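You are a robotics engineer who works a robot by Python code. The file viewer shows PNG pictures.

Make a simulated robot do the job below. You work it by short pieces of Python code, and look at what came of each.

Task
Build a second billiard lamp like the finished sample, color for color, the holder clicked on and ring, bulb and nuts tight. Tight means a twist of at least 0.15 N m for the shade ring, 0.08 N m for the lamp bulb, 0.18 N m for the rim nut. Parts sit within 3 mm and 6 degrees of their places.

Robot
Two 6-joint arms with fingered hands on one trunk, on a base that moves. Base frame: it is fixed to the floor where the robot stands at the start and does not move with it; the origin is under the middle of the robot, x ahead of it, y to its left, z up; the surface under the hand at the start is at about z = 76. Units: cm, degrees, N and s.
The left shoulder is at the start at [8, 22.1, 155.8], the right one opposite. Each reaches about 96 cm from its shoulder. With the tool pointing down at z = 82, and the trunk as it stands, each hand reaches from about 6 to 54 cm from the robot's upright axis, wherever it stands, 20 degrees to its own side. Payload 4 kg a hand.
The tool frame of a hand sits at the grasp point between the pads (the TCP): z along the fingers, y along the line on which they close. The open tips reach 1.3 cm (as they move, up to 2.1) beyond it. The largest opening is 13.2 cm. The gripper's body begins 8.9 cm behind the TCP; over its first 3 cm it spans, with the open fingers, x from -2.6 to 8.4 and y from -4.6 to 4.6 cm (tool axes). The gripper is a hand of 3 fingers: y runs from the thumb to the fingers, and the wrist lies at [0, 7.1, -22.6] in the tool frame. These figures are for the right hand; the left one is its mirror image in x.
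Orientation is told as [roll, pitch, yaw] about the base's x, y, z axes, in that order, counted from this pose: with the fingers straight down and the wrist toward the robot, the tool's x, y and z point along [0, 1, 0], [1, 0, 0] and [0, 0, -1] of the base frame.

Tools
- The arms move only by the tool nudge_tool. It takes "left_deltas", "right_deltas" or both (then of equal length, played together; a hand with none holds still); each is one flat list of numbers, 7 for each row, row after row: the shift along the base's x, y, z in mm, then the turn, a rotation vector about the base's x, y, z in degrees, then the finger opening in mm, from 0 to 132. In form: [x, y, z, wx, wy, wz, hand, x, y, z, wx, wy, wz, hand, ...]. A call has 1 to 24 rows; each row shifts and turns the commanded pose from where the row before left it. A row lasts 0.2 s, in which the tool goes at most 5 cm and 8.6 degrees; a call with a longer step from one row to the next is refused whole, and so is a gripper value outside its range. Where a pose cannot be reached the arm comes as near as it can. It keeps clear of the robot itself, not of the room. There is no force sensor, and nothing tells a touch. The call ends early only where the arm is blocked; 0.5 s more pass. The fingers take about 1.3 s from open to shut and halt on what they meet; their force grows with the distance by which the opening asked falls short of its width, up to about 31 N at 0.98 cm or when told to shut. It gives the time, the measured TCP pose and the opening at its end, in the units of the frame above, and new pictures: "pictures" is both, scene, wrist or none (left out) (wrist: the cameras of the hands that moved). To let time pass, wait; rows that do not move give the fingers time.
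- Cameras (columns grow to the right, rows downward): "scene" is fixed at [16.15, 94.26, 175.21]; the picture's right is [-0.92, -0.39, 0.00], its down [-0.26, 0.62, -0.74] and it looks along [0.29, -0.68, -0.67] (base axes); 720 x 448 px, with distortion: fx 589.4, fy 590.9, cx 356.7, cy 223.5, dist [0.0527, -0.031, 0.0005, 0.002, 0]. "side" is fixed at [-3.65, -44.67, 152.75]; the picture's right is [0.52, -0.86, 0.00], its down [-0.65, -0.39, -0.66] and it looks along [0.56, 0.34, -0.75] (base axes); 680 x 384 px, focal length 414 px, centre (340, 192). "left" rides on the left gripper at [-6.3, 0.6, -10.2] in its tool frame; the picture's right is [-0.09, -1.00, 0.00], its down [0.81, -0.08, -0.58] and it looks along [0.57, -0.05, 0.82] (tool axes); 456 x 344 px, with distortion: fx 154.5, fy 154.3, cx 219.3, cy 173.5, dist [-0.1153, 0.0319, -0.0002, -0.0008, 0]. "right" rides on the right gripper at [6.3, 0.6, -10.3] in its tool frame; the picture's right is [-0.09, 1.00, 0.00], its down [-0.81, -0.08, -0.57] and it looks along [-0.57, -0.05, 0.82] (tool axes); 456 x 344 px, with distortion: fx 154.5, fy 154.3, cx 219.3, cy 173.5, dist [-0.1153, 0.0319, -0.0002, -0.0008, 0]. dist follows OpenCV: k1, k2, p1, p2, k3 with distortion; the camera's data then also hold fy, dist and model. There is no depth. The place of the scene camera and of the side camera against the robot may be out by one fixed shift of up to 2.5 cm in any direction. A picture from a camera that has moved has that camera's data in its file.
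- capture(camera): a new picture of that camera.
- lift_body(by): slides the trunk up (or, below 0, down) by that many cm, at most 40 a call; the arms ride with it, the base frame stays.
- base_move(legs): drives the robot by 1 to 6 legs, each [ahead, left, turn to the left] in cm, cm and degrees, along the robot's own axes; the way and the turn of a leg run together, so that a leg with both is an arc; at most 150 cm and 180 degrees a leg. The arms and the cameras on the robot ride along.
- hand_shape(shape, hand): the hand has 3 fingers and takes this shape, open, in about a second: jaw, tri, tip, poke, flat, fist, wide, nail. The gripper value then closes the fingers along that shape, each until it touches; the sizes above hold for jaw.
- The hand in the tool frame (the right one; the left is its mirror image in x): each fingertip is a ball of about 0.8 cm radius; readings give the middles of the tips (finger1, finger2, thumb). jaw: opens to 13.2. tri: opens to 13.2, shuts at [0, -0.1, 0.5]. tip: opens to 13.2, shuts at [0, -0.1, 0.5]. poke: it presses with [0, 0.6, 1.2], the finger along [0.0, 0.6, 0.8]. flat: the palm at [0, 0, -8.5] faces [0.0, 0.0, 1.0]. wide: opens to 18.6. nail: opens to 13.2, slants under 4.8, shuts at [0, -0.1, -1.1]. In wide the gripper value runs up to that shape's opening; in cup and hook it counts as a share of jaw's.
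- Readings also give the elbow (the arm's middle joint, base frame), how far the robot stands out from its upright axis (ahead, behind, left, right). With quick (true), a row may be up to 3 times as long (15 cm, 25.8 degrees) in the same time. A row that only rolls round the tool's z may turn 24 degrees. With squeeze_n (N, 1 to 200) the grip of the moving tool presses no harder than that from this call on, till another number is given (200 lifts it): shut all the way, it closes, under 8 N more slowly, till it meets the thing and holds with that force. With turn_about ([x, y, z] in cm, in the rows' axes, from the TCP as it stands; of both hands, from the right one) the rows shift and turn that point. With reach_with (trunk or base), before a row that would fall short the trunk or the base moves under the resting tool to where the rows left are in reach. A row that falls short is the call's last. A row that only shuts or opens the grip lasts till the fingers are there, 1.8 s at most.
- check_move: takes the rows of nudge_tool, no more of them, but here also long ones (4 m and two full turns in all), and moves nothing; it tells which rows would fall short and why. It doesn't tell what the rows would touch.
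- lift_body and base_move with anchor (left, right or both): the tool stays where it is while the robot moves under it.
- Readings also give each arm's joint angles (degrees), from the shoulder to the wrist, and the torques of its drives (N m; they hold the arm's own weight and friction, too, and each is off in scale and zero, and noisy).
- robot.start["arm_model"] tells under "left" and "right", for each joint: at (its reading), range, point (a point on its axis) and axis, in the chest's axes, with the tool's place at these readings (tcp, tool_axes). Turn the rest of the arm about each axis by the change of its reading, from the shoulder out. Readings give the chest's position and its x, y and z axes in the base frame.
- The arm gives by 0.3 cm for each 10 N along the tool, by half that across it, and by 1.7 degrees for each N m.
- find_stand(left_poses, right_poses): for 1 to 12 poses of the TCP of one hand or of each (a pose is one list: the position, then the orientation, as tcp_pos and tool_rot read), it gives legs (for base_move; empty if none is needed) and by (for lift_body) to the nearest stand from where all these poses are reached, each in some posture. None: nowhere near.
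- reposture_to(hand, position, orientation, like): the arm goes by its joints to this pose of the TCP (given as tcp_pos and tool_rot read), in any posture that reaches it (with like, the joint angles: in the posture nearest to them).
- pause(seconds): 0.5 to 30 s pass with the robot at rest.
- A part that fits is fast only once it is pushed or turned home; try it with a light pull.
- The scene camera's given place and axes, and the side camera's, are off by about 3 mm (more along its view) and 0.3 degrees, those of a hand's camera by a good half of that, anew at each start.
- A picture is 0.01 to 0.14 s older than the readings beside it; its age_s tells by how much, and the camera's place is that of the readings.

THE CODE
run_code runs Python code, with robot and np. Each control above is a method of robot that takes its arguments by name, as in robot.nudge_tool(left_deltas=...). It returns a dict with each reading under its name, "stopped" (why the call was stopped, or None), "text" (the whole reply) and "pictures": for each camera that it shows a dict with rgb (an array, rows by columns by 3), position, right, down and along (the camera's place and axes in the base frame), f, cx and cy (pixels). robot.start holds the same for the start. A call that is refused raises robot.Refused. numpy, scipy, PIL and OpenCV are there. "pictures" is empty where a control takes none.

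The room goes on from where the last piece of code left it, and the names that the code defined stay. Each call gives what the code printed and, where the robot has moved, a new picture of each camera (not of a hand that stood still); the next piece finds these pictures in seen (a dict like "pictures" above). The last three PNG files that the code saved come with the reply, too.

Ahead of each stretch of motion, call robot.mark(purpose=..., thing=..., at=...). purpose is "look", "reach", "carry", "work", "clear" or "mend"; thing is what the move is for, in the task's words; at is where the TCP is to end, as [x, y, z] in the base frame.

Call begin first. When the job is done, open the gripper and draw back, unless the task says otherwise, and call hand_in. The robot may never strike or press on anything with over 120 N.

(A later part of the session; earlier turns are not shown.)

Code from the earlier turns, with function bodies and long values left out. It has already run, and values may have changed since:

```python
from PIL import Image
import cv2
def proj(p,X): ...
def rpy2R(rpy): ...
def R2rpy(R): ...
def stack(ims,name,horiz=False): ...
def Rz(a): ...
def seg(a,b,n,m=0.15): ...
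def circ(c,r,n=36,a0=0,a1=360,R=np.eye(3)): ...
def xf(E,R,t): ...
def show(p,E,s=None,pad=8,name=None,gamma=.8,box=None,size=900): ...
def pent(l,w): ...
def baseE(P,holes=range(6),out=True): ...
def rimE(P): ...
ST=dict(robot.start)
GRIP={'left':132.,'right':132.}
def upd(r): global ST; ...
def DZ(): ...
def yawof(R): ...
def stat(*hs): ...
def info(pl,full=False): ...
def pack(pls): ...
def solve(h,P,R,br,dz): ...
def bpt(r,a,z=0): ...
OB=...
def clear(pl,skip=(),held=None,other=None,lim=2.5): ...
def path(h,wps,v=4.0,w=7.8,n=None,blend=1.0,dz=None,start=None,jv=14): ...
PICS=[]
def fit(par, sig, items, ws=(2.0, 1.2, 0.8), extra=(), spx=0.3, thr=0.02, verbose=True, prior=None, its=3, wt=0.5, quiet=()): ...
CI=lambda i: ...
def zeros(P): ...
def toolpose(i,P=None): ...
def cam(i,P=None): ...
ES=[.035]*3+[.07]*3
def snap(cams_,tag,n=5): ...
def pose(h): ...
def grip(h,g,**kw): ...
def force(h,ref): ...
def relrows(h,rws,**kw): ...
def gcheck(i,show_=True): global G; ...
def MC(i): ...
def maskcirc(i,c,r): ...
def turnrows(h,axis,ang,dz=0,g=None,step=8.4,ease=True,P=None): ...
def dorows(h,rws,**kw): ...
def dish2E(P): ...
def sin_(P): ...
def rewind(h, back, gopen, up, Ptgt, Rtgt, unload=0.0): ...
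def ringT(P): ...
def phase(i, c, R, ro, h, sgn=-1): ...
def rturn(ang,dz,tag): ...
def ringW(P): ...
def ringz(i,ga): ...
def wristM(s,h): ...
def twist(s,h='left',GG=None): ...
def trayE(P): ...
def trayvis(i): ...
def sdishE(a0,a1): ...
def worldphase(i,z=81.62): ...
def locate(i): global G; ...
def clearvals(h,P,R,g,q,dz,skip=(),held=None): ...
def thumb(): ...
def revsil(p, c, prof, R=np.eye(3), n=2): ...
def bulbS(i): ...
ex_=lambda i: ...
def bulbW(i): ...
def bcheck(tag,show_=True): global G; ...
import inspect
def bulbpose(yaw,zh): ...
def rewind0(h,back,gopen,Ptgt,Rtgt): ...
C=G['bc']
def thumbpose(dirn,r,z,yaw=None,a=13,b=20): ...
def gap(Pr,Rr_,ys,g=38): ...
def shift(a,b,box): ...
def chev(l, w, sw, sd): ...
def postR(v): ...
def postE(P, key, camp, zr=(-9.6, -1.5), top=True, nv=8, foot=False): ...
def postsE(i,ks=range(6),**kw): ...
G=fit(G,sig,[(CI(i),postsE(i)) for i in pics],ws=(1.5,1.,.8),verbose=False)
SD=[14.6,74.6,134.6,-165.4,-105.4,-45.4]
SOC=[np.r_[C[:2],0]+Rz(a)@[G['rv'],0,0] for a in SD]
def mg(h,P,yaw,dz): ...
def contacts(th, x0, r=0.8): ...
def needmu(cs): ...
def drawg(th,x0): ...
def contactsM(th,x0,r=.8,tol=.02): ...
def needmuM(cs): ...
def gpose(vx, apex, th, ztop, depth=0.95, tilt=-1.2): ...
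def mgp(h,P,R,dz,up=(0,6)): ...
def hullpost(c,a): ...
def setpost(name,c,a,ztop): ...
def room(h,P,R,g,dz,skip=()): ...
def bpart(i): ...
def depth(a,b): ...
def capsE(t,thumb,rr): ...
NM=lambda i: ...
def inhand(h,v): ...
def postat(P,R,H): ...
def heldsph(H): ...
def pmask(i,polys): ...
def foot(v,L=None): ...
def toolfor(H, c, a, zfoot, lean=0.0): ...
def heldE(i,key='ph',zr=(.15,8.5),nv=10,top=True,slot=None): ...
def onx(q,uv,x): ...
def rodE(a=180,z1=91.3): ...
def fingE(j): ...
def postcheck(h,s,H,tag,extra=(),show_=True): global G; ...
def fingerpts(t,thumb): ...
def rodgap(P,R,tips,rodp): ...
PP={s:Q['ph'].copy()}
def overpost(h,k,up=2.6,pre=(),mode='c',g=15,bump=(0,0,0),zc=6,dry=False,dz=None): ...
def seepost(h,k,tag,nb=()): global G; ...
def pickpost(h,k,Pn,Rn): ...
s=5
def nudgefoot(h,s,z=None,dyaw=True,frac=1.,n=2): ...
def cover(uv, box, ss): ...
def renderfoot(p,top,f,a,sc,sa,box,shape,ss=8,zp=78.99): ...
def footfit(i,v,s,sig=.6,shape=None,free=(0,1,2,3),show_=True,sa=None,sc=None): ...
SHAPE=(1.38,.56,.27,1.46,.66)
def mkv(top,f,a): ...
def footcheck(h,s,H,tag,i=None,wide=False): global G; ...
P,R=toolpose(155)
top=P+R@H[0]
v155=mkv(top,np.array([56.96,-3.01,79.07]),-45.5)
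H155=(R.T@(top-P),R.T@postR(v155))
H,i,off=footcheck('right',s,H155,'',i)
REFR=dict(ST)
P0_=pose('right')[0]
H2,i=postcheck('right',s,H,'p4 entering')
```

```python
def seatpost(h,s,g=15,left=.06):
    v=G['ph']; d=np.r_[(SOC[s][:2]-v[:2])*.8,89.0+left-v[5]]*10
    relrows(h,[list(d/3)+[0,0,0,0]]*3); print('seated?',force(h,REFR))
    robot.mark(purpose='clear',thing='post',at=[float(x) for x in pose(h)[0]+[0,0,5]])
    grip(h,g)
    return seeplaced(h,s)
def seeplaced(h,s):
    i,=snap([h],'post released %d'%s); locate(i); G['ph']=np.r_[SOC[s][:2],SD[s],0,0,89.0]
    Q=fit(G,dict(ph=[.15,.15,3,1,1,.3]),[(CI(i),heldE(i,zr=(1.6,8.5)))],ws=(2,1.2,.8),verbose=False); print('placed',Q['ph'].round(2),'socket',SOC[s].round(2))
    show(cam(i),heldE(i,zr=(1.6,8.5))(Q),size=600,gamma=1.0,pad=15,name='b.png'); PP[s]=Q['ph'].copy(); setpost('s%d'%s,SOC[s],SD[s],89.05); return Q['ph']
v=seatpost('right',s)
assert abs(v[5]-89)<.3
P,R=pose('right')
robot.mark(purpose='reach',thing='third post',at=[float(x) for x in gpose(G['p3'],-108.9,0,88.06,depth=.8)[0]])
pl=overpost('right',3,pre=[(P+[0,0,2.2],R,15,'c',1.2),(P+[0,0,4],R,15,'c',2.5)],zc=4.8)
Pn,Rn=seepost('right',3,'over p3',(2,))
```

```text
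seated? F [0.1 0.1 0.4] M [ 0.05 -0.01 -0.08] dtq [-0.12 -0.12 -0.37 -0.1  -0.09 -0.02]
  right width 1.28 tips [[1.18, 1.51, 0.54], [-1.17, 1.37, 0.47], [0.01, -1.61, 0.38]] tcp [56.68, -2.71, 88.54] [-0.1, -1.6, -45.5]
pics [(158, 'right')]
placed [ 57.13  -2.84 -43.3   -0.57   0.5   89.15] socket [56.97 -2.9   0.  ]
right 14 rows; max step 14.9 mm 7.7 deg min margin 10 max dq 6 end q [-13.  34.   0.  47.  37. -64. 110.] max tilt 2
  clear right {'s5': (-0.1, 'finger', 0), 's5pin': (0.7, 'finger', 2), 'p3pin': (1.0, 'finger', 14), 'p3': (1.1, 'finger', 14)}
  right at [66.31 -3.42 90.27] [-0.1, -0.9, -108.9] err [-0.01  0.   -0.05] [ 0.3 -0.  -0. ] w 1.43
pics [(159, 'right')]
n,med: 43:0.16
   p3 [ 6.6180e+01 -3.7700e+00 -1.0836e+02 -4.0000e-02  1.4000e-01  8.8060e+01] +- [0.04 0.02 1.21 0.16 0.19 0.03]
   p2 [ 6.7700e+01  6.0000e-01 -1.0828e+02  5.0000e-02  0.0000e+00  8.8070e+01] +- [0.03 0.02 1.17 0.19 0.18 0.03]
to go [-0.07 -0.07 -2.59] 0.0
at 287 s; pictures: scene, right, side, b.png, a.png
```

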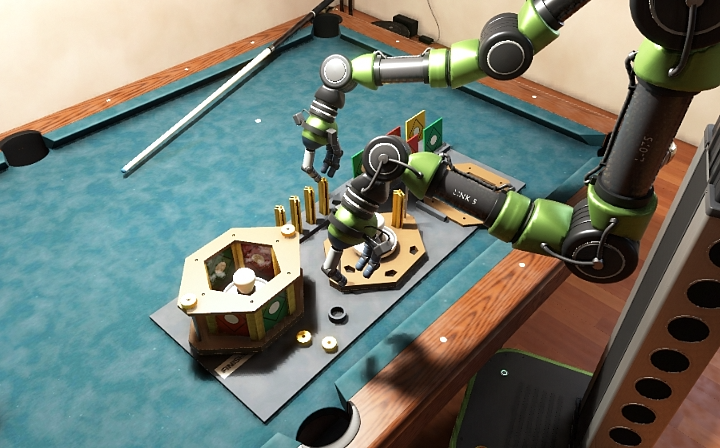

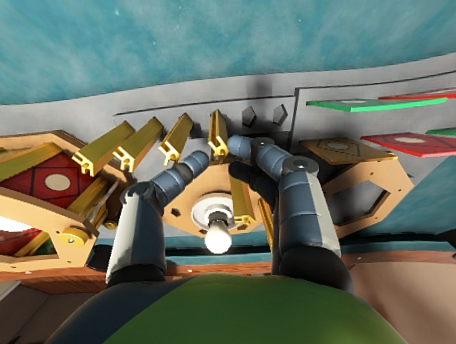

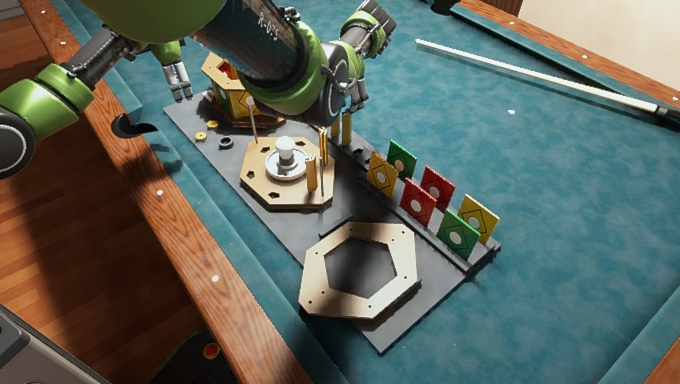

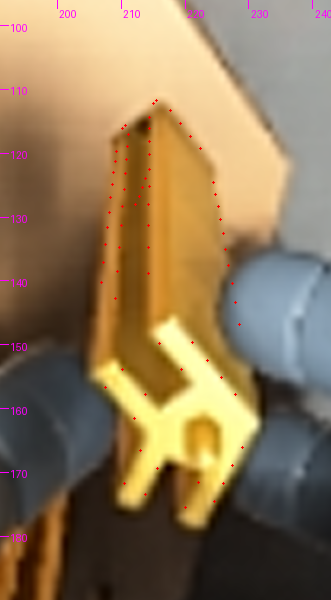

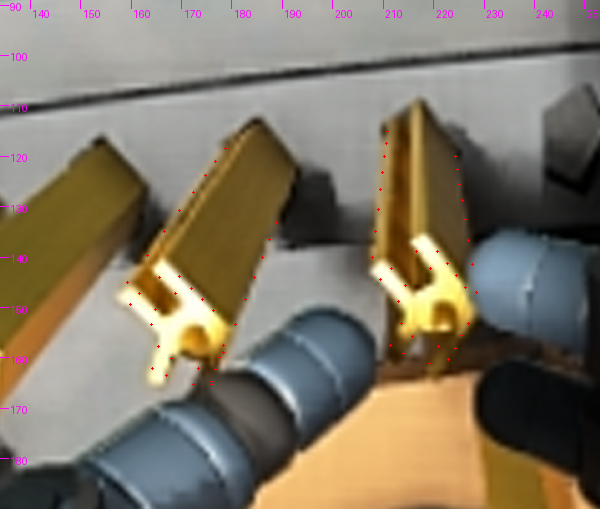

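```python
H=pickpost('right',3,Pn,Rn); print(H[0].round(2))
s=2; P,R=pose('right'); Pt,Rt=toolfor(H,SOC[s],SD[s],79.6)
pl=path('right',[(P+[0,0,1.6],R,0,'c',1.0),(P+[-1.5,0,11],R,0,'c',3),(Pt+[0,0,9],Rt,0,'h',None,[0,0,2.5]),(Pt+[0,0,1.5],Rt,0,'c',2.5),(Pt,Rt,0,'c',.8)],v=3); info(pl)
Pl,Rl=pose('left'); pL=path('left',[([47,41,97],-112,15)],v=1.5); info(pL)
clear(pl,held=heldsph(H),lim=2.5,other=pL); clear(pL,other=pl)
for k in range(0,len(pl['P']),5): print(pl['P'][k].round(1),R2rpy(pl['R'][k]).round(0),pl['q'][k].round(0))
```

```text
right at [66.26 -3.48 87.67] [0.2, -1.3, -108.9] err [-0.03 -0.01 -0.05] [-0.2 -0.2  0. ] w 1.43
  right width 0.66 tips [[1.25, 1.2, 0.46], [-1.19, 1.07, 0.47], [-0.01, -1.15, 0.37]] tcp [66.25, -3.51, 87.54] [0.2, -1.3, -108.9]
pics [(160, 'right')]
in rack [  66.13   -3.89 -108.15    0.53    0.21   88.06]
[ 0.02  0.37 -0.47]
right 45 rows; max step 29.2 mm 7.6 deg min margin 6 max dq 8 end q [-50.  17.   0.  75. -39. -95. -87.] max tilt 39
left 11 rows; max step 14.6 mm 0.9 deg min margin 31 max dq 2 end q [  19.    1.    0.  106.  -30.  -80. -133.] max tilt 0
  clear right {'tray': (0.2, 'held', 0), 'postrack': (-0.9, 'held', 0), 'p2': (0.4, 'finger', 0), 'p2pin': (0.2, 'finger', 0), 'rodL': (2.4, 'held', 33), 'other': (6.1, 'wrist/arm', 41), 'base': (0.7, 'held', 45), 'dish': (2.5, 'held', 45)}
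  clear left {}
[66.3 -3.5 87.6] [   0.   -1. -109.] [-13.  36.   0.  39.  38. -59. 106.]
[65.2 -3.5 96. ] [   0.   -1. -109.] [-13.  30.   0.  64.  33. -74. 118.]
[ 61.3  -1.6 100.1] [  4.  -6. -78.] [-16.  27.   0.  76.  34. -95.  98.]
[ 59.5   1.1 100.8] [ 12. -15. -44.] [ -21.   24.    0.   83.   29. -106.   67.]
[ 59.1   4.3 101. ] [ 14. -30.  -9.] [ -26.   20.    0.   87.   16. -109.   32.]
[ 57.6   7.2 101.4] [ -2. -39.  34.] [ -31.   18.    0.   90.   -1. -109.   -3.]
[ 54.1   8.8 101.1] [-16. -28.  77.] [ -36.   17.    0.   92.  -19. -109.  -38.]
[ 48.9   9.5 100.3] [-12. -10. 109.] [ -43.   17.    0.   91.  -33. -109.  -72.]
[43.9 10.4 96.9] [  0.  -1. 135.] [ -50.   17.    0.   86.  -40. -103.  -94.]
[43.9 10.4 90.3] [  0.  -1. 135.] [-50.  17.   0.  75. -39. -95. -87.]
at 289 s; pictures: scene, right, side, b.png
```

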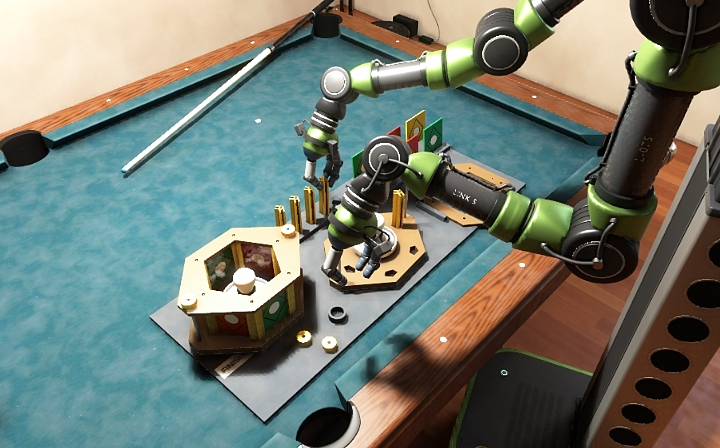

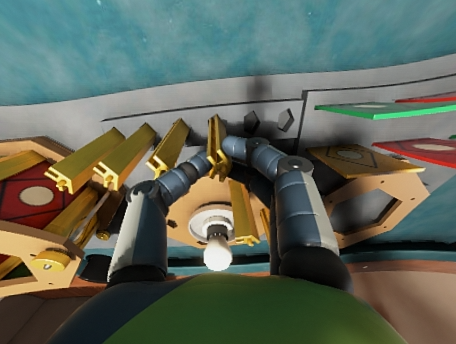

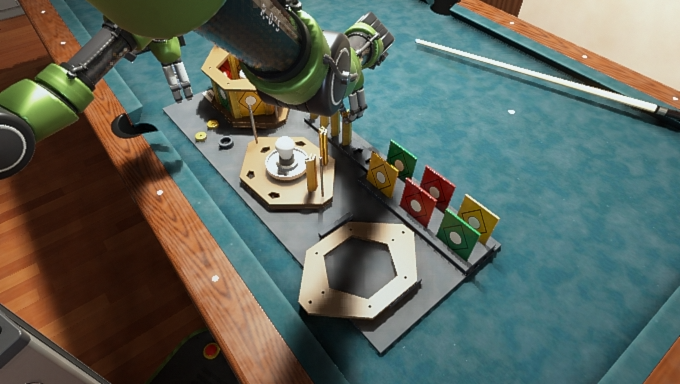

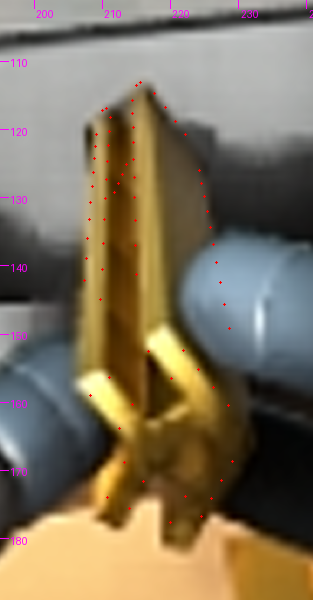

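```python
robot.mark(purpose='carry',thing='third post to its socket',at=[float(x) for x in toolfor(H,SOC[s],SD[s],77.8)[0]])
rs,N=pack((pl,pL)); ok=True
for a,b,kw in ((0,3,{}),(3,24,dict(squeeze_n=12)),(24,N,{})):
    if a==0: continue
    a_=0 if a==3 else a; d={'right_deltas':[float(x) for x in rs['right'][a_:b].ravel()]}
    if a_==0: d['left_deltas']=[float(x) for x in rs['left'][a_:b].ravel()]
    r=upd(robot.nudge_tool(**d,**kw))
    if r.get('stopped'): print(r['text']); ok=False; break
GRIP['left']=15.; stat(); print('err',(pose('right')[0]-Pt).round(2))
H,i,off=footcheck('right',s,H,'p3 over socket',wide=True)
```

```text
left tcp [46.87, 41.15, 97.01] rot [0.2, 0.3, -112.1] w 1.35 jaw tips [[-1.24, 1.58, 0.54], [1.11, 1.62, 0.64], [-0.01, -1.63, 0.43]] 
    q [18.9, 0.6, 0.0, 105.9, -29.7, -78.9, -132.4] tq [0.43, 9.08, 1.58, 8.82, -0.43, 0.47, -0.01]
right tcp [43.93, 10.41, 90.47] rot [0.3, -1.3, 134.7] w 0.57 jaw tips [[1.21, 1.03, 0.38], [-1.2, 0.98, 0.46], [-0.01, -0.99, 0.39]] 
    q [-49.9, 16.3, 0.0, 75.4, -38.7, -94.7, -87.2] tq [1.32, 12.7, -0.4, 9.65, -0.61, -0.22, -0.01]
clock 299.8 dz -5.0 base [-0.05, 0.17, 0.0]
err [0.05 0.02 0.13]
pics [(161, 'right')]
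foot [43.74 10.76 79.8 ] off (radial, tangential) 0.01 -0.17 yaw off 2.4 top leans (rad,tan) deg [0.2 0.3] foot moved in hand [0.03 0.04 0.  ] score 12.3 0
  tries [(array([-0.4 ,  0.01]), np.float64(7.1)), (array([-0.39, -0.06]), np.float64(7.63)), (array([-0.43, -0.04]), np.float64(6.91))]
=> foot off (radial, tangential) [-0.43 -0.04] z 79.80 rms 0.066 yaw off 2.4 lean [ 2.4 -0.4] in hand moved [-0.27 -0.34  0.01]
at 300 s; pictures: scene, right, left, side, a.png
```

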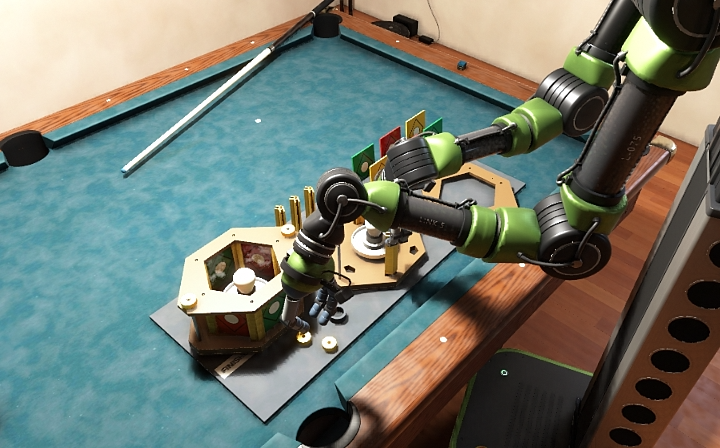

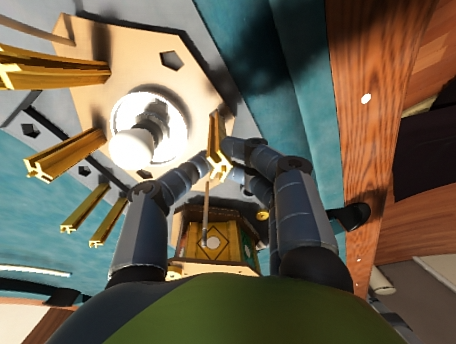

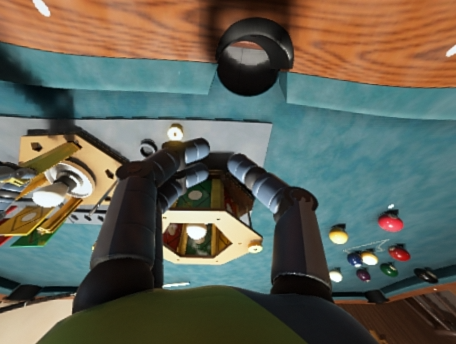

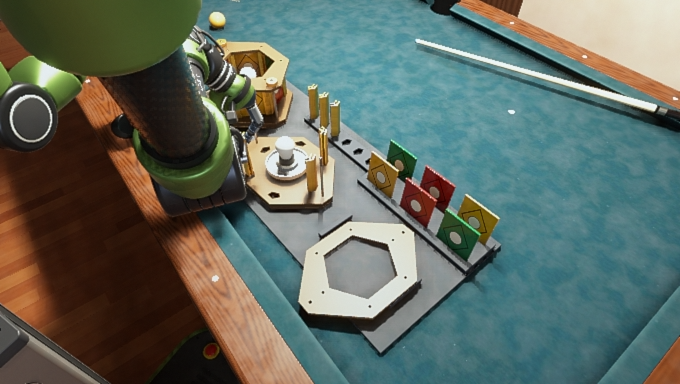

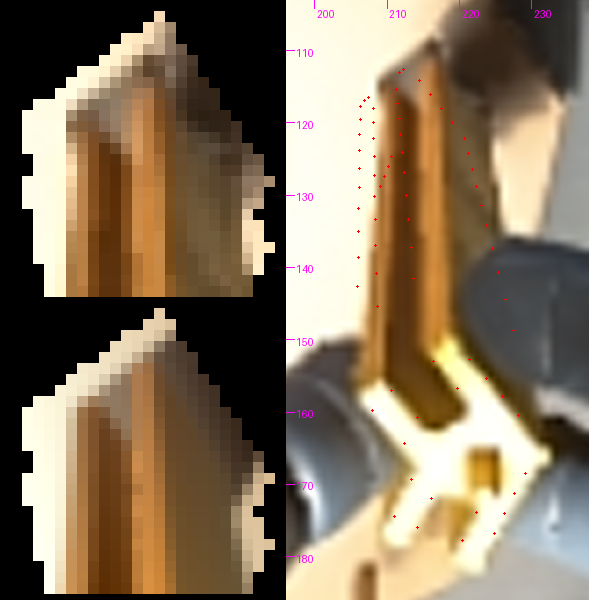

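```python
def footfit(i,v,s,sig=.4,shape=None,sa=None,sc=None):
    p=cam(i); shape=SHAPE if shape is None else shape; top=np.r_[v[:2],v[5]]; f0=foot(v); sa=SD[s] if sa is None else sa; sc0=SOC[s] if sc is None else sc
    uv=proj(p,pent(1.9,1.05)@Rz(sa).T+np.r_[sc0[:2],78.99]); box=(int(uv[:,0].min())-1,int(uv[:,1].min()),int(uv[:,0].max())+2,int(uv[:,1].max())-3)
    W=cover(uv,box,1); W|=cover(uv+[0,6],box,1); W&=~p['mask'][box[1]:box[3],box[0]:box[2]]
    I=(p['rgb'][box[1]:box[3],box[0]:box[2]]/255.); Y_,X_=np.mgrid[:I.shape[0],:I.shape[1]]; xx=(X_-X_.mean())/8; yy=(Y_-Y_.mean())/8; ss=8; Rs=Rz(sa)
    rb=[np.exp(-((X_-a)**2+(Y_-b)**2)/(2*3.**2)) for a in range(0,I.shape[1]+3,5) for b in range(0,I.shape[0]+3,5)]
    def model(x):
        lab=renderfoot(p,top,f0+Rs@[x[0],x[1],0],v[2]+x[4],sc0+Rs@[x[2],x[3],0],sa,box,shape,ss); A=[];reg=[];pr=[]
        for k in range(16):
            m=(lab==k).astype(np.float32)
            if not m.any(): continue
            m=cv2.GaussianBlur(m,(0,0),sig*ss,borderType=cv2.BORDER_REPLICATE).reshape(I.shape[0],ss,I.shape[1],ss).mean((1,3)); A+=[m,m*xx,m*yy]; reg+=[.7 if k==1 else .05,.6,.6]; pr+=[[.22,.16,.1] if k==1 else [.6,.42,.15],[0,0,0],[0,0,0]]
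            if k==0: A+=[m*r_ for r_ in rb]; reg+=[.25]*len(rb); pr+=[[0,0,0]]*len(rb)
        A=np.stack(A,-1); pr=np.array(pr,float); reg=np.array(reg)
        c=np.linalg.solve(A[W].T@A[W]+np.diag(reg**2),A[W].T@I[W]+reg[:,None]**2*pr); return A@c,(c-pr)*reg[:,None]
    def cost(x):
        M,r=model(x); return ((M-I)[W]**2).sum()+(r**2).sum()+.06*((x[2]/.05)**2+(x[3]/.05)**2+(x[4]/1.5)**2)
    from scipy.optimize import minimize
    st=[(cost(np.array([a,b,0,0,0])),a,b) for a in (-.08,0,.08) for b in (-.3,-.15,0,.15,.3)]; _,a,b=min(st); sca=np.array([1,1,1,1,15.])
    x0=np.array([a,b,0,0,0]); r=minimize(lambda y:cost(y*sca),x0,method='Nelder-Mead',options=dict(initial_simplex=np.vstack([x0,x0+np.eye(5)*.06]),xatol=.004,fatol=1e-3,maxfev=260)); x=r.x*sca
    f=f0+Rs@[x[0],x[1],0]; scn=sc0+Rs@[x[2],x[3],0]; off=Rs.T@(f-scn); M,_=model(x)
    im=stack([Image.fromarray((np.clip(Z*W[...,None],0,1)*255).astype(np.uint8)).resize((I.shape[1]*11,I.shape[0]*11),Image.NEAREST) for Z in (I,M)],None)
    return dict(off=off[:2],x=x,f=f,sc=scn,rms=np.sqrt(((M-I)[W]**2).mean()),im=im,cost=r.fun)
P,R=toolpose(i); top=P+R@H[0]; v=mkv(top,np.array([43.74,10.76,79.8]),G['ph'][2]); Hs=(R.T@(top-P),R.T@postR(v))
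H,i,off=footcheck('right',s,Hs,'',i)
j,=snap(['scene'],'p3 over socket'); Qs=fit(G,dict(ph=[.06,.06,2,1.5,1.5,.05]),[(CI(i),heldE(i)),(CI(j),heldE(j,zr=(.2,6),top=False))],ws=(1.2,.8,.6)); print((Rz(SD[s]).T@(foot(Qs['ph'])-SOC[s])).round(2))
```

```text
tries [(array([0.04, 0.01]), np.float64(3.03)), (array([ 0.08, -0.01]), np.float64(3.06))]
=> foot off (radial, tangential) [0.04 0.01] z 79.80 rms 0.045 yaw off 2.4 lean [ 0.  -0.6] in hand moved [-0.19 -0.18  0.  ]
pics [(162, 'scene')]
n,med: 42:0.18 26:0.17
   ph [ 43.67  10.76 136.1   -0.98   0.71  91.04] +- [0.03 0.02 0.63 0.18 0.19 0.04]
[1.000e-02 1.100e-01 7.982e+01]
at 300 s; pictures: a.png
```

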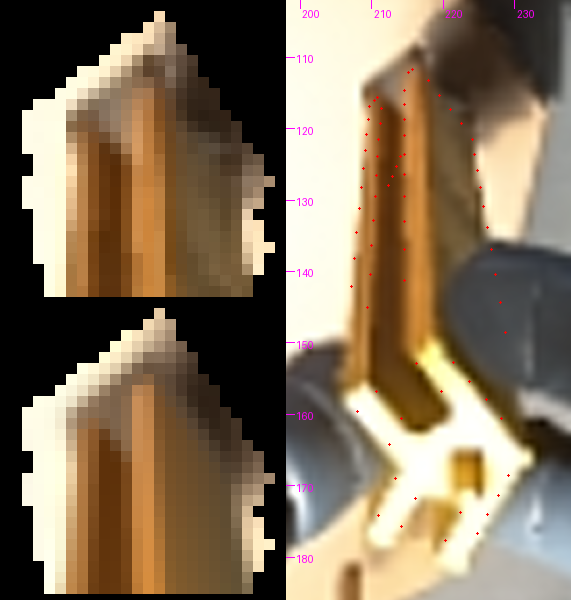

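```python
G['ph'][2]=136.4; f=foot(G['ph']); G['ph']=mkv(np.r_[G['ph'][:2],G['ph'][5]],np.r_[(SOC[s]+Rz(SD[s])@[.03,.04,0])[:2],f[2]],136.4); H=inhand('right',G['ph'])
nudgefoot('right',s,79.17,dyaw=True,n=3)
H,i,off=footcheck('right',s,H,'p3 at socket')
j,=snap(['scene'],'p3 at socket'); Qs=fit(G,dict(ph=[.06,.06,2,1.5,1.5,.05]),[(CI(i),heldE(i)),(CI(j),heldE(j,zr=(.2,6),top=False))],ws=(1.2,.8,.6)); print((Rz(SD[s]).T@(foot(Qs['ph'])-SOC[s])).round(2))
```

```text
shift [ 0.04 -0.01 -0.63] -1.8
pics [(163, 'right')]
  tries [(array([0.04, 0.18]), np.float64(4.03)), (array([0.04, 0.18]), np.float64(3.99))]
=> foot off (radial, tangential) [0.04 0.18] z 79.17 rms 0.050 yaw off 0.2 lean [ 0.  -1.4] in hand moved [-0.09 -0.1  -0.  ]
pics [(164, 'scene')]
n,med: 39:0.15 22:0.18
   ph [ 43.67  10.75 134.53  -1.06   0.72  90.39] +- [0.03 0.02 0.7  0.24 0.21 0.04]
[-0.    0.13 79.18]
at 301 s; pictures: scene, right, side, a.png
```

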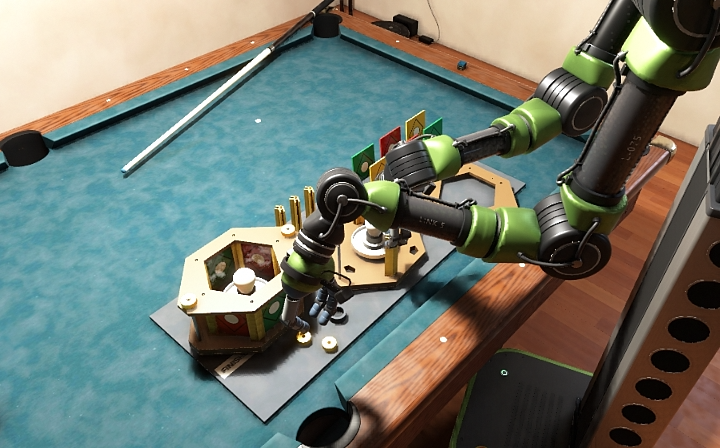

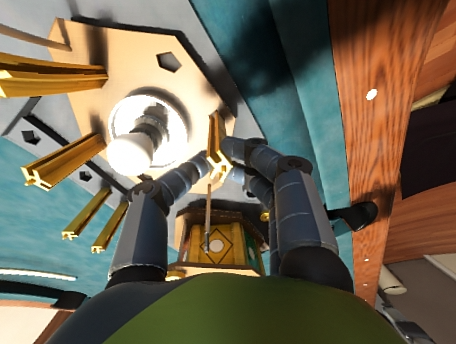

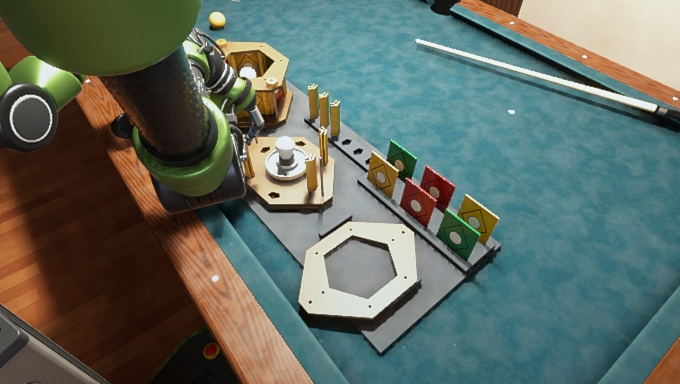

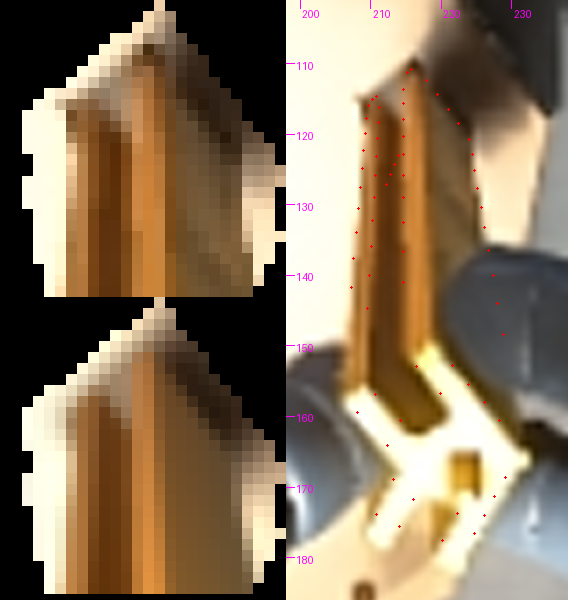

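```python
sk=baseE(G,holes=[1],out=False); v=G['ph'].copy(); v0=mkv(np.r_[v[:2],v[5]],np.r_[SOC[s][:2],79.17],134.6)
def footE(v): V=chev(1.38,.56,.27,.55); return xf(np.vstack([seg(V[a],V[(a+1)%14],3,.0) for a in range(14)]),postR(v),foot(v))
ims=[show(cam(i),sk,box=(204,104,228,128),size=600,gamma=1.0),show(cam(i),footE(v0),box=(204,104,228,128),size=600,gamma=1.0)]
uv=proj(cam(j),np.r_[SOC[s][:2],79.5])[0]; bx=(uv[0]-14,uv[1]-20,uv[0]+14,uv[1]+8)
stack([stack(ims,None,True),stack([show(cam(j),sk,box=bx,size=600,gamma=.9),show(cam(j),footE(v0),box=bx,size=600,gamma=.9)],None,True)],'a.png')
print(PICS[i]['rgb'][107:120,207:221,1].round().astype(int))
```

```text
[[252 252 251 250 250 248 243 236 231 219 182 134 104  88]
 [252 252 251 250 249 247 243 239 233 211 160 116  91  76]
 [252 252 251 250 248 248 245 240 217 136 142 104  75  59]
 [252 252 252 250 250 249 241 206 129  45  77  89  65  49]
 [252 252 252 251 251 240 207 147  83  63  52  72  54  42]
 [252 253 253 252 242 202 156 121  99 104  63  70  47  37]
 [252 253 254 237 193 151 132 129 120 107  72  67  40  34]
 [252 234 227 173 127 124 135 137 132 109  76  63  42  32]
 [247 188 123 110  95 112 132 143 142 115  86  71  62  37]
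 [253 244  76  99  80  80 111 142 145 117  89  69  74  55]
 [253 254  94  95  80  62  80 123 144 121  94  70  76  76]
 [253 254 131 104  72  52  51  90 149 125 106  74  75  74]
 [253 254 188 120  77  55  44  72 134 125 108  73  75  78]]
at 301 s; pictures: a.png
```

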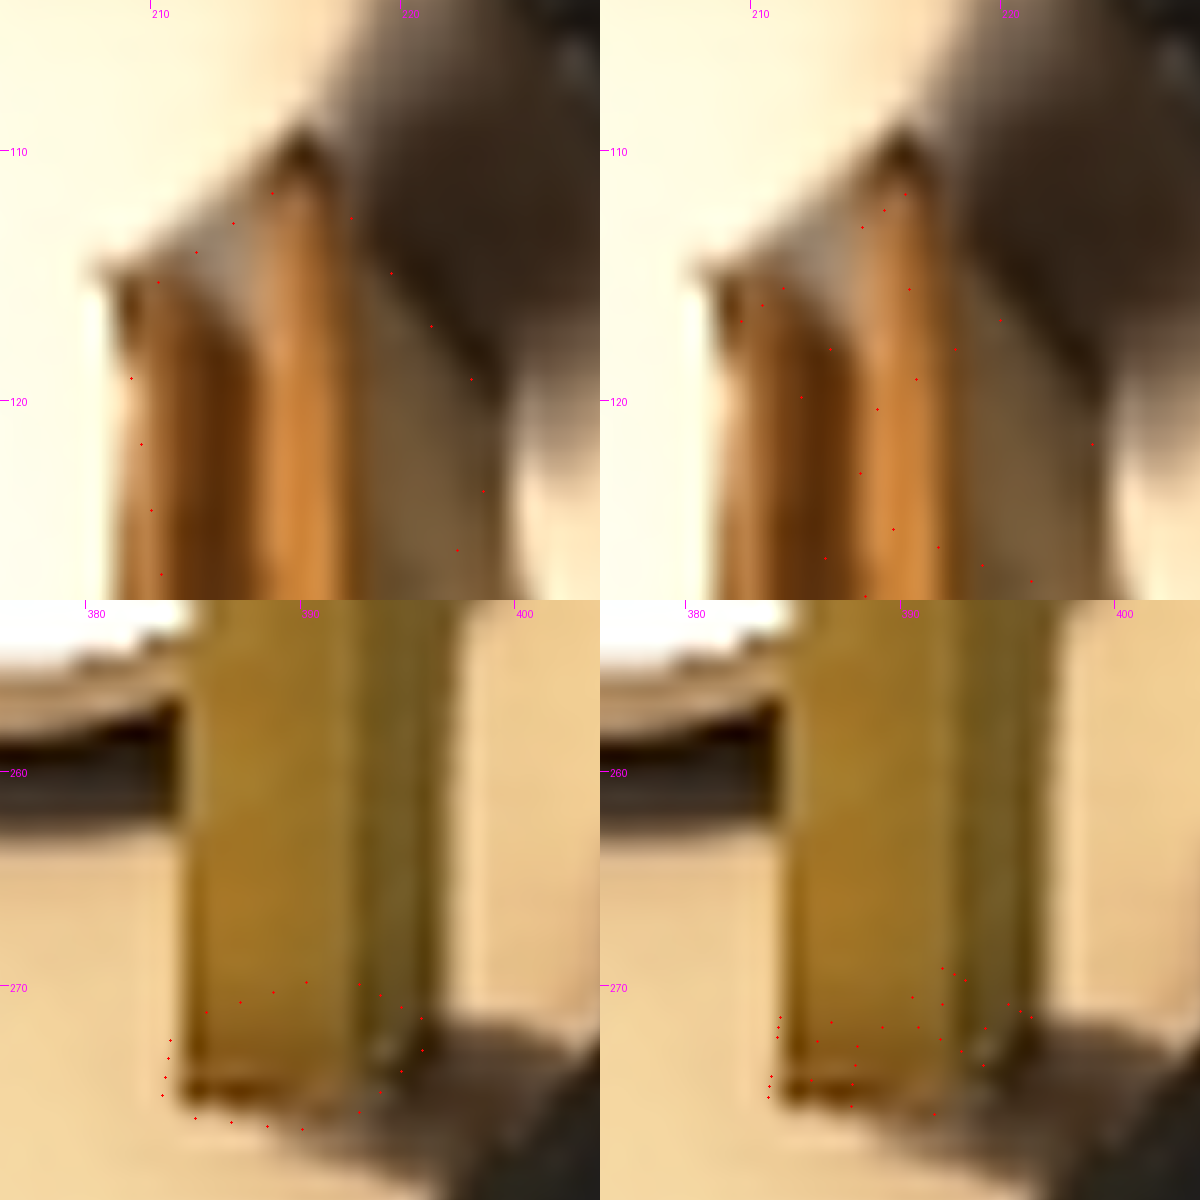

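```python
k,=snap(['side'],'p3 at socket')
def occl(i):
    p=cam(i); polys=[proj(p,circ(np.r_[C[:2],81.3],5.7,40)[:,:3])]
    for s_ in list(PP)+[s]:
        pts=np.vstack([pent(1.7,.9)@Rz(SD[s_]).T+np.r_[SOC[s_][:2],z] for z in np.linspace(79,90,6)]); polys.append(cv2.convexHull(proj(p,pts).astype(np.float32))[:,0])
    m=PICS[i]['mask'].astype(np.uint8) if 'mask' in PICS[i] else np.zeros(PICS[i]['rgb'].shape[:2],np.uint8)
    for pl_ in polys: cv2.fillPoly(m,[np.array(pl_).round().astype(np.int32)],1)
    return lambda P:{**cam(i,P),'mask':m>0}
for ids in ((121,),(128,),(136,),(146,),(149,),(j,),(k,),(129,),(153,)):
    Qb=fit(G,dict(bc=[.3,.3,.001],bth=2.),[(occl(x),baseE) for x in ids],verbose=False); print(ids,PICS[ids[0]]['tag'],Qb['bc'].round(2),round(Qb['bth'],2))
for x in (127,132,139,143,145,148,152,156,159,161,163):
    e=G['e%d'%x]; Gx=dict(G); Gx['e%d'%x]=np.zeros(6)
    Qb=fit(Gx,{'bc':[.3,.3,.001],'bth':2.,'e%d'%x:ES},[(occl(x),baseE),(occl(x),rimE)],verbose=False); print(x,PICS[x]['tag'],Qb['bc'].round(2),round(Qb['bth'],2),e.round(2))
```

```text
pics [(165, 'side')]
(121,) over p5 [50.31  3.83 78.99] 74.61
(128,) p5 over socket [50.31  3.83 78.99] 74.65
(136,) p5 entering [50.3   3.84 78.99] 74.61
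(146,) p5 entering 2 [50.28  3.76 78.99] 75.22
(149,) p5 released [50.28  3.77 78.99] 75.23
(164,) p3 at socket [50.29  3.76 78.99] 75.27
(165,) p3 at socket [50.28  3.77 78.99] 75.2
(129,) p5 over socket [50.3   3.83 78.99] 74.79
(153,) p4 over socket [50.28  3.78 78.99] 75.26
127 p5 over socket [50.28  3.86 78.99] 74.45 [-0.06  0.01 -0.01  0.01  0.02 -0.07]
132 p5 at socket 2 [50.25  3.87 78.99] 74.53 [ 0.07 -0.   -0.01 -0.04 -0.09  0.01]
139 p5 lifted again [50.27  3.88 78.99] 74.44 [-0.05 -0.02  0.04 -0.02 -0.02 -0.1 ]
143 p5 centred 2 [50.25  3.77 78.99] 75.05 [-0.03  0.08  0.07 -0.02  0.05 -0.13]
145 p5 entering 2 [50.3   3.78 78.99] 74.94 [-0.1   0.06  0.05 -0.01  0.07 -0.14]
148 p5 released [50.25  3.8  78.99] 75.08 [-0.03  0.07 -0.01  0.06  0.01 -0.17]
152 p4 over socket [50.28  3.75 78.99] 75.22 [ 0.04  0.05  0.02  0.06 -0.05 -0.07]
156 p4 centred 2 [50.33  3.78 78.99] 75.25 [-0.02  0.03  0.04  0.07  0.01 -0.05]
159 over p3 [50.33  3.85 78.99] 75.26 [-0.02  0.01  0.02 -0.02  0.03 -0.05]
161 p3 over socket [50.29  3.75 78.99] 75.1 [-0.01  0.05  0.02  0.06 -0.01 -0.06]
163 p3 at socket [50.23  3.73 78.99] 75.25 [ 0.02  0.06  0.02  0.08 -0.05 -0.03]
at 301 s; pictures: none, as the robot has not moved
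```

```python
def setbase(bc,bth):
    global C,SD,SOC
    G['bc']=np.array([bc[0],bc[1],78.99]); G['bth']=bth; C=G['bc']
    SD=[(bth+60*(k-1)+180)%360-180 for k in range(6)]; SOC=[np.r_[C[:2],0]+Rz(a)@[G['rv'],0,0] for a in SD]
    OB['rodL']=('c',bpt(12.7,0),91.5,.3); OB['rodR']=('c',bpt(12.7,180),91.5,.3)
setbase((50.28,3.785),75.22); print(np.round(SD,1))
def locate(i):
    global G
    mc=occl(i); G=fit(G,{'e%d'%i:ES},[(mc,baseE),(mc,rimE)],prior=zeros(G),verbose=False)
P0,R0=toolpose(i); top=P0+R0@H[0]; v=mkv(top,foot(v0)+Rz(SD[s])@[0,.08,0],134.8); Hs=(H[0],R0.T@postR(v))
locate(i); print(G['e%d'%i].round(2))
H,i,off=footcheck('right',s,Hs,'',i)
sk=baseE(G,holes=[1],out=False); v=G['ph'].copy(); v0=mkv(np.r_[v[:2],v[5]],np.r_[SOC[s][:2],79.17],SD[s])
ims=[show(cam(i),sk,box=(204,104,228,128),size=400,gamma=1.0),show(cam(i),footE(v0),box=(204,104,228,128),size=400,gamma=1.0),show(cam(j),sk,box=bx,size=400,gamma=.9),show(cam(j),footE(v0),box=bx,size=400,gamma=.9)]
stack(ims,'b.png',True)
```

```text
[  15.2   75.2  135.2 -164.8 -104.8  -44.8]
[ 0.03  0.04  0.01  0.05 -0.04  0.02]
  tries [(array([ 0.04, -0.08]), np.float64(3.35)), (array([ 0.02, -0.11]), np.float64(3.37))]
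=> foot off (radial, tangential) [ 0.04 -0.08] z 79.17 rms 0.046 yaw off -0.4 lean [ 0.1 -0.9] in hand moved [-0.02 -0.    0.  ]
at 301 s; pictures: a.png, b.png
```

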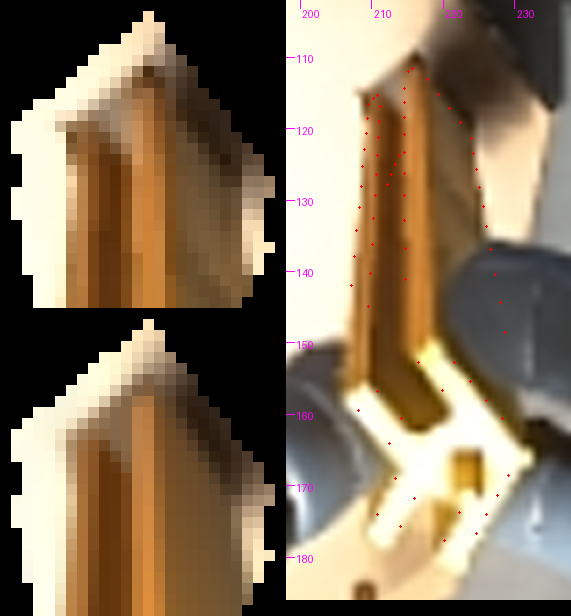

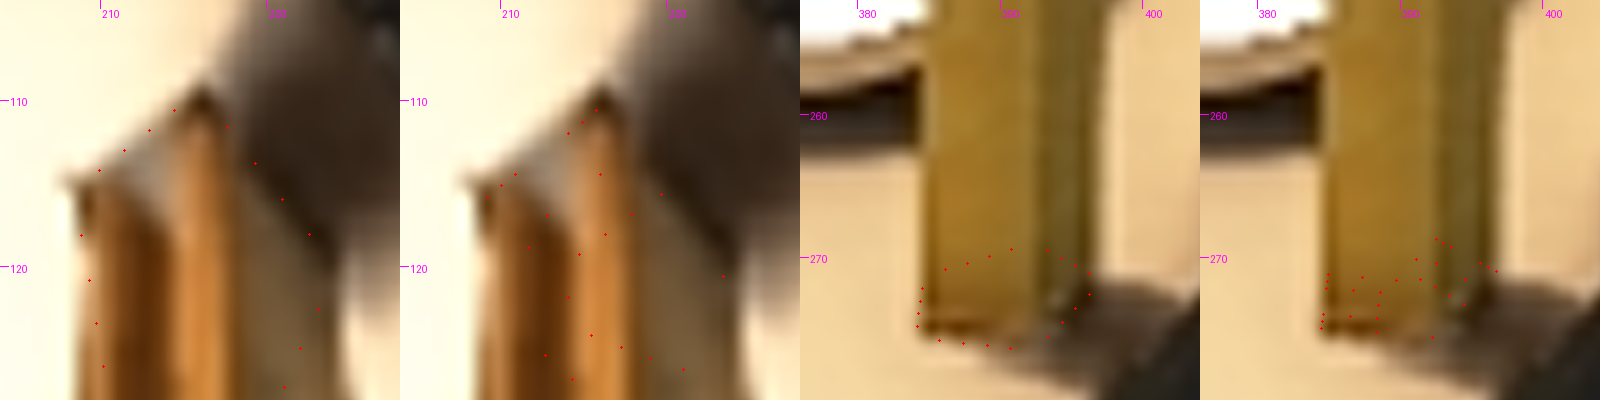

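```python
REFR=dict(ST); P0_=pose('right')[0]
relrows('right',[[-.15,-.55,-1,0,0,.3,0],[0,0,-1,0,0,0,0],[0,0,-1.5,0,0,0,0],[0,0,-1.5,0,0,0,0]])
print((pose('right')[0]-P0_).round(2),force('right',REFR))
H2,i=postcheck('right',s,H,'p3 entering')
print(H[0].round(2),H2[0].round(2))
```

```text
[-0.07 -0.1  -0.67] F [ 0.6 -0.   0.2] M [ 0.08  0.14 -0.04] dtq [-0.5  -0.42 -0.1  -0.06 -0.03 -0.04]
pics [(166, 'right')]
foot [41.02 11.07 78.66] off (radial, tangential) 2.19 1.35 yaw off 64.0 top leans (rad,tan) deg [0.7 0.5] foot moved in hand [0.12 0.07 0.03] score 11.0 1.3
[ 0.01  0.43 -0.48] [-0.05  0.43 -0.5 ]
at 302 s; pictures: scene, right, side, a.png
```

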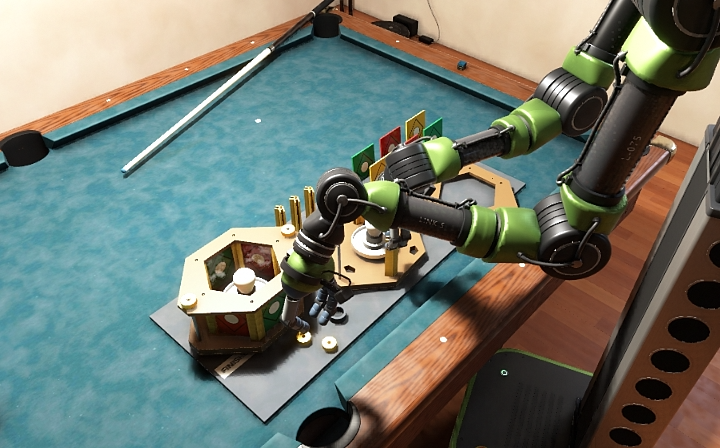

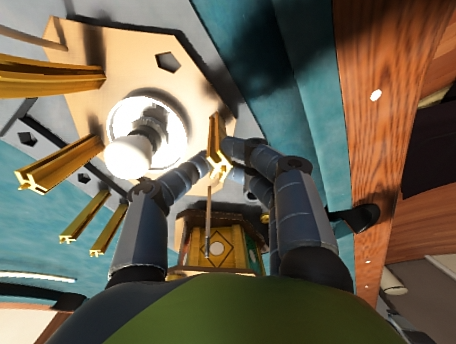

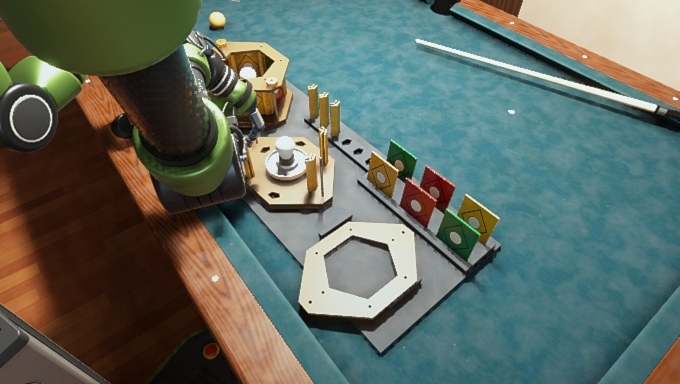

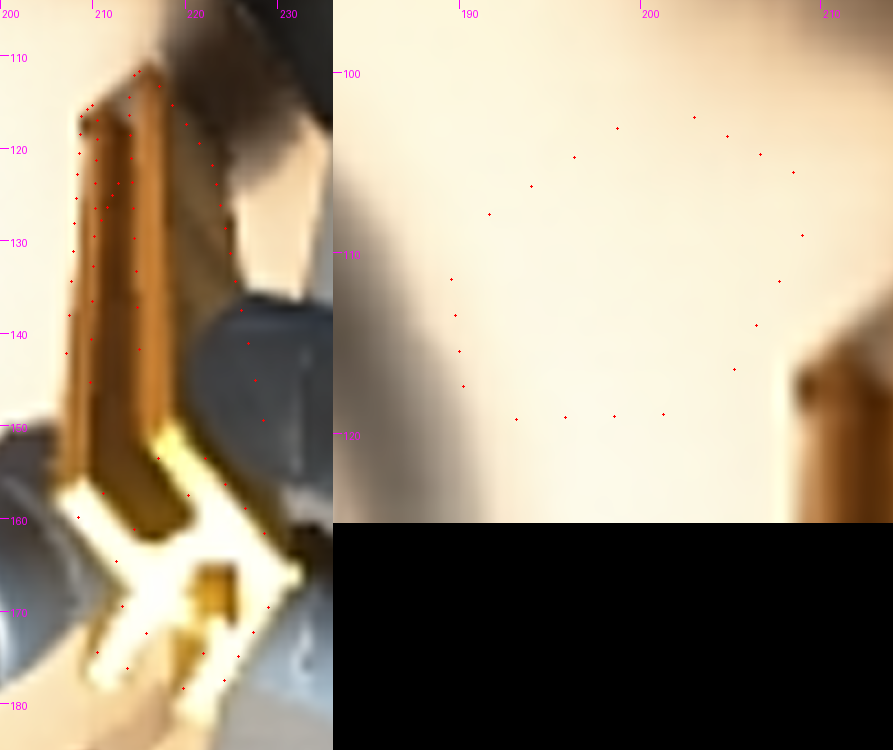

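```python
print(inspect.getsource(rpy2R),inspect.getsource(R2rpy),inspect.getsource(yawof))
R0=np.array([[0,1,0],[1,0,0],[0,0,-1.]]).T
import dis,types
used=set()
for n,f in list(globals().items()):
    if isinstance(f,types.FunctionType) and f.__globals__ is globals():
        st=[f.__code__]
        while st:
            c=st.pop(); st+=[x for x in c.co_consts if isinstance(x,types.CodeType)]
            used|={x.argval for x in dis.get_instructions(c) if x.opname=='LOAD_GLOBAL'}
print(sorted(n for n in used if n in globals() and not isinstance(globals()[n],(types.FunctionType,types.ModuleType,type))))
del PICS[i]['TP']; G['e%d'%i]=np.zeros(6); locate(i); print(toolpose(i)[0].round(2),R2rpy(toolpose(i)[1]).round(1),ST['right_tcp_pos'],ST['right_tool_rot'])
G['ph']=postat(*toolpose(i),H); G=fit(G,dict(ph=[.1,.1,3,2,2,.1]),[(CI(i),heldE(i,zr=(.8,8.5)))],ws=(1.2,.8,.6)); print(foot(G['ph']).round(2),SOC[s].round(2))
```

```text
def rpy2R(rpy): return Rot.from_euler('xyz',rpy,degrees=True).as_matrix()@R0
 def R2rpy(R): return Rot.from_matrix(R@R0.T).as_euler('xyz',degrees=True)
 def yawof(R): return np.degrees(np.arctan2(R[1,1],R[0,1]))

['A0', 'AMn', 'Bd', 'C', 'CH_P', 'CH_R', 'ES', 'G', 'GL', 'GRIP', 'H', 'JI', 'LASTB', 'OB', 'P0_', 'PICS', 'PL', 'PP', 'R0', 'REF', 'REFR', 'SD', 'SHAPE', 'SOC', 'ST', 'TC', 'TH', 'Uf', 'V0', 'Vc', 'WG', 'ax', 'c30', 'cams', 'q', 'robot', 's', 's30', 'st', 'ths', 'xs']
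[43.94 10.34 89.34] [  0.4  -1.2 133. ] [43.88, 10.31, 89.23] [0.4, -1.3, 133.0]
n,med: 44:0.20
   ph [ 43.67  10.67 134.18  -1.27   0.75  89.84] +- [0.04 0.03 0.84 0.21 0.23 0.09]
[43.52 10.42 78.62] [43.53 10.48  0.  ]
at 302 s; pictures: none, as the robot has not moved
```

```python
v=seatpost('right',s)
assert abs(v[5]-89)<.3
P,R=pose('right'); Pl,Rl=pose('left')
PA,RA=gpose(G['p0'],-108.9,0,88.06,depth=.8); DL=-12.5-DZ()
print([round(mgp('left',*gpose(G['p%d'%k],-108.9,0,88.06,depth=.8),d,(-.2,3))) for k in (0,1,2) for d in (-12,-12.5,-13,-13.5)],[round(solve('left',*gpose(G['p%d'%k],-108.9,0,88.06,depth=.8),0,-13)[3]) for k in (0,1,2)])
print([round(mgp('left',*gpose(SOC[1],SD[1],0,89,depth=.8),d,(0,3.5))) for d in (-5,-9,-12,-12.5,-13,-13.5)])
pR=path('right',[(P+[0,0,2.2],R,15,'c',1.2),(P+[1,-1,8],R,15,'c',3),([62.8,-20.2,99.5],161.1,24,'c')],v=3.5); info(pR)
pL=path('left',[(Pl+[1,0,.5],Rl,15,'c',.3),(PA+[0,0,2.6+8],RA,15,'c')],v=3.5); info(pL)
clear(pR,other=pL,lim=1.5); clear(pL,other=pR)
```

```text
seated? F [ 1.2  1.1 -1.1] M [-0.1   0.15 -0.03] dtq [-0.13 -1.04  0.66 -0.07 -0.18 -0.06]
  right width 1.31 tips [[1.14, 1.51, 0.44], [-1.18, 1.39, 0.49], [0.0, -1.6, 0.37]] tcp [43.88, 10.22, 88.51] [0.4, -1.3, 133.1]
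pics [(167, 'right')]
placed [ 43.48  10.42 133.8    0.58  -0.54  89.11] socket [43.53 10.48  0.  ]
[22, 26, 28, 28, 22, 25, 26, 25, 17, 21, 24, 23] [31, 31, 28]
[13, 8, 4, 4, 3, 3]
right 16 rows; max step 34.2 mm 2.8 deg min margin 14 max dq 6 end q [  -5.   17.    0.   90.  -16.  -70. -156.] max tilt 1
left 17 rows; max step 34.7 mm 0.3 deg min margin 24 max dq 10 end q [-17.  46.   0.  40. -39. -86. -89.] max tilt 1
  clear right {'s2': (0.0, 'finger', 0), 's2pin': (0.7, 'finger', 2), 'other': (6.9, 'wrist/arm', 4)}
  clear left {'other': (6.9, 'arm/wrist', 4)}
at 304 s; pictures: scene, right, side, b.png
```

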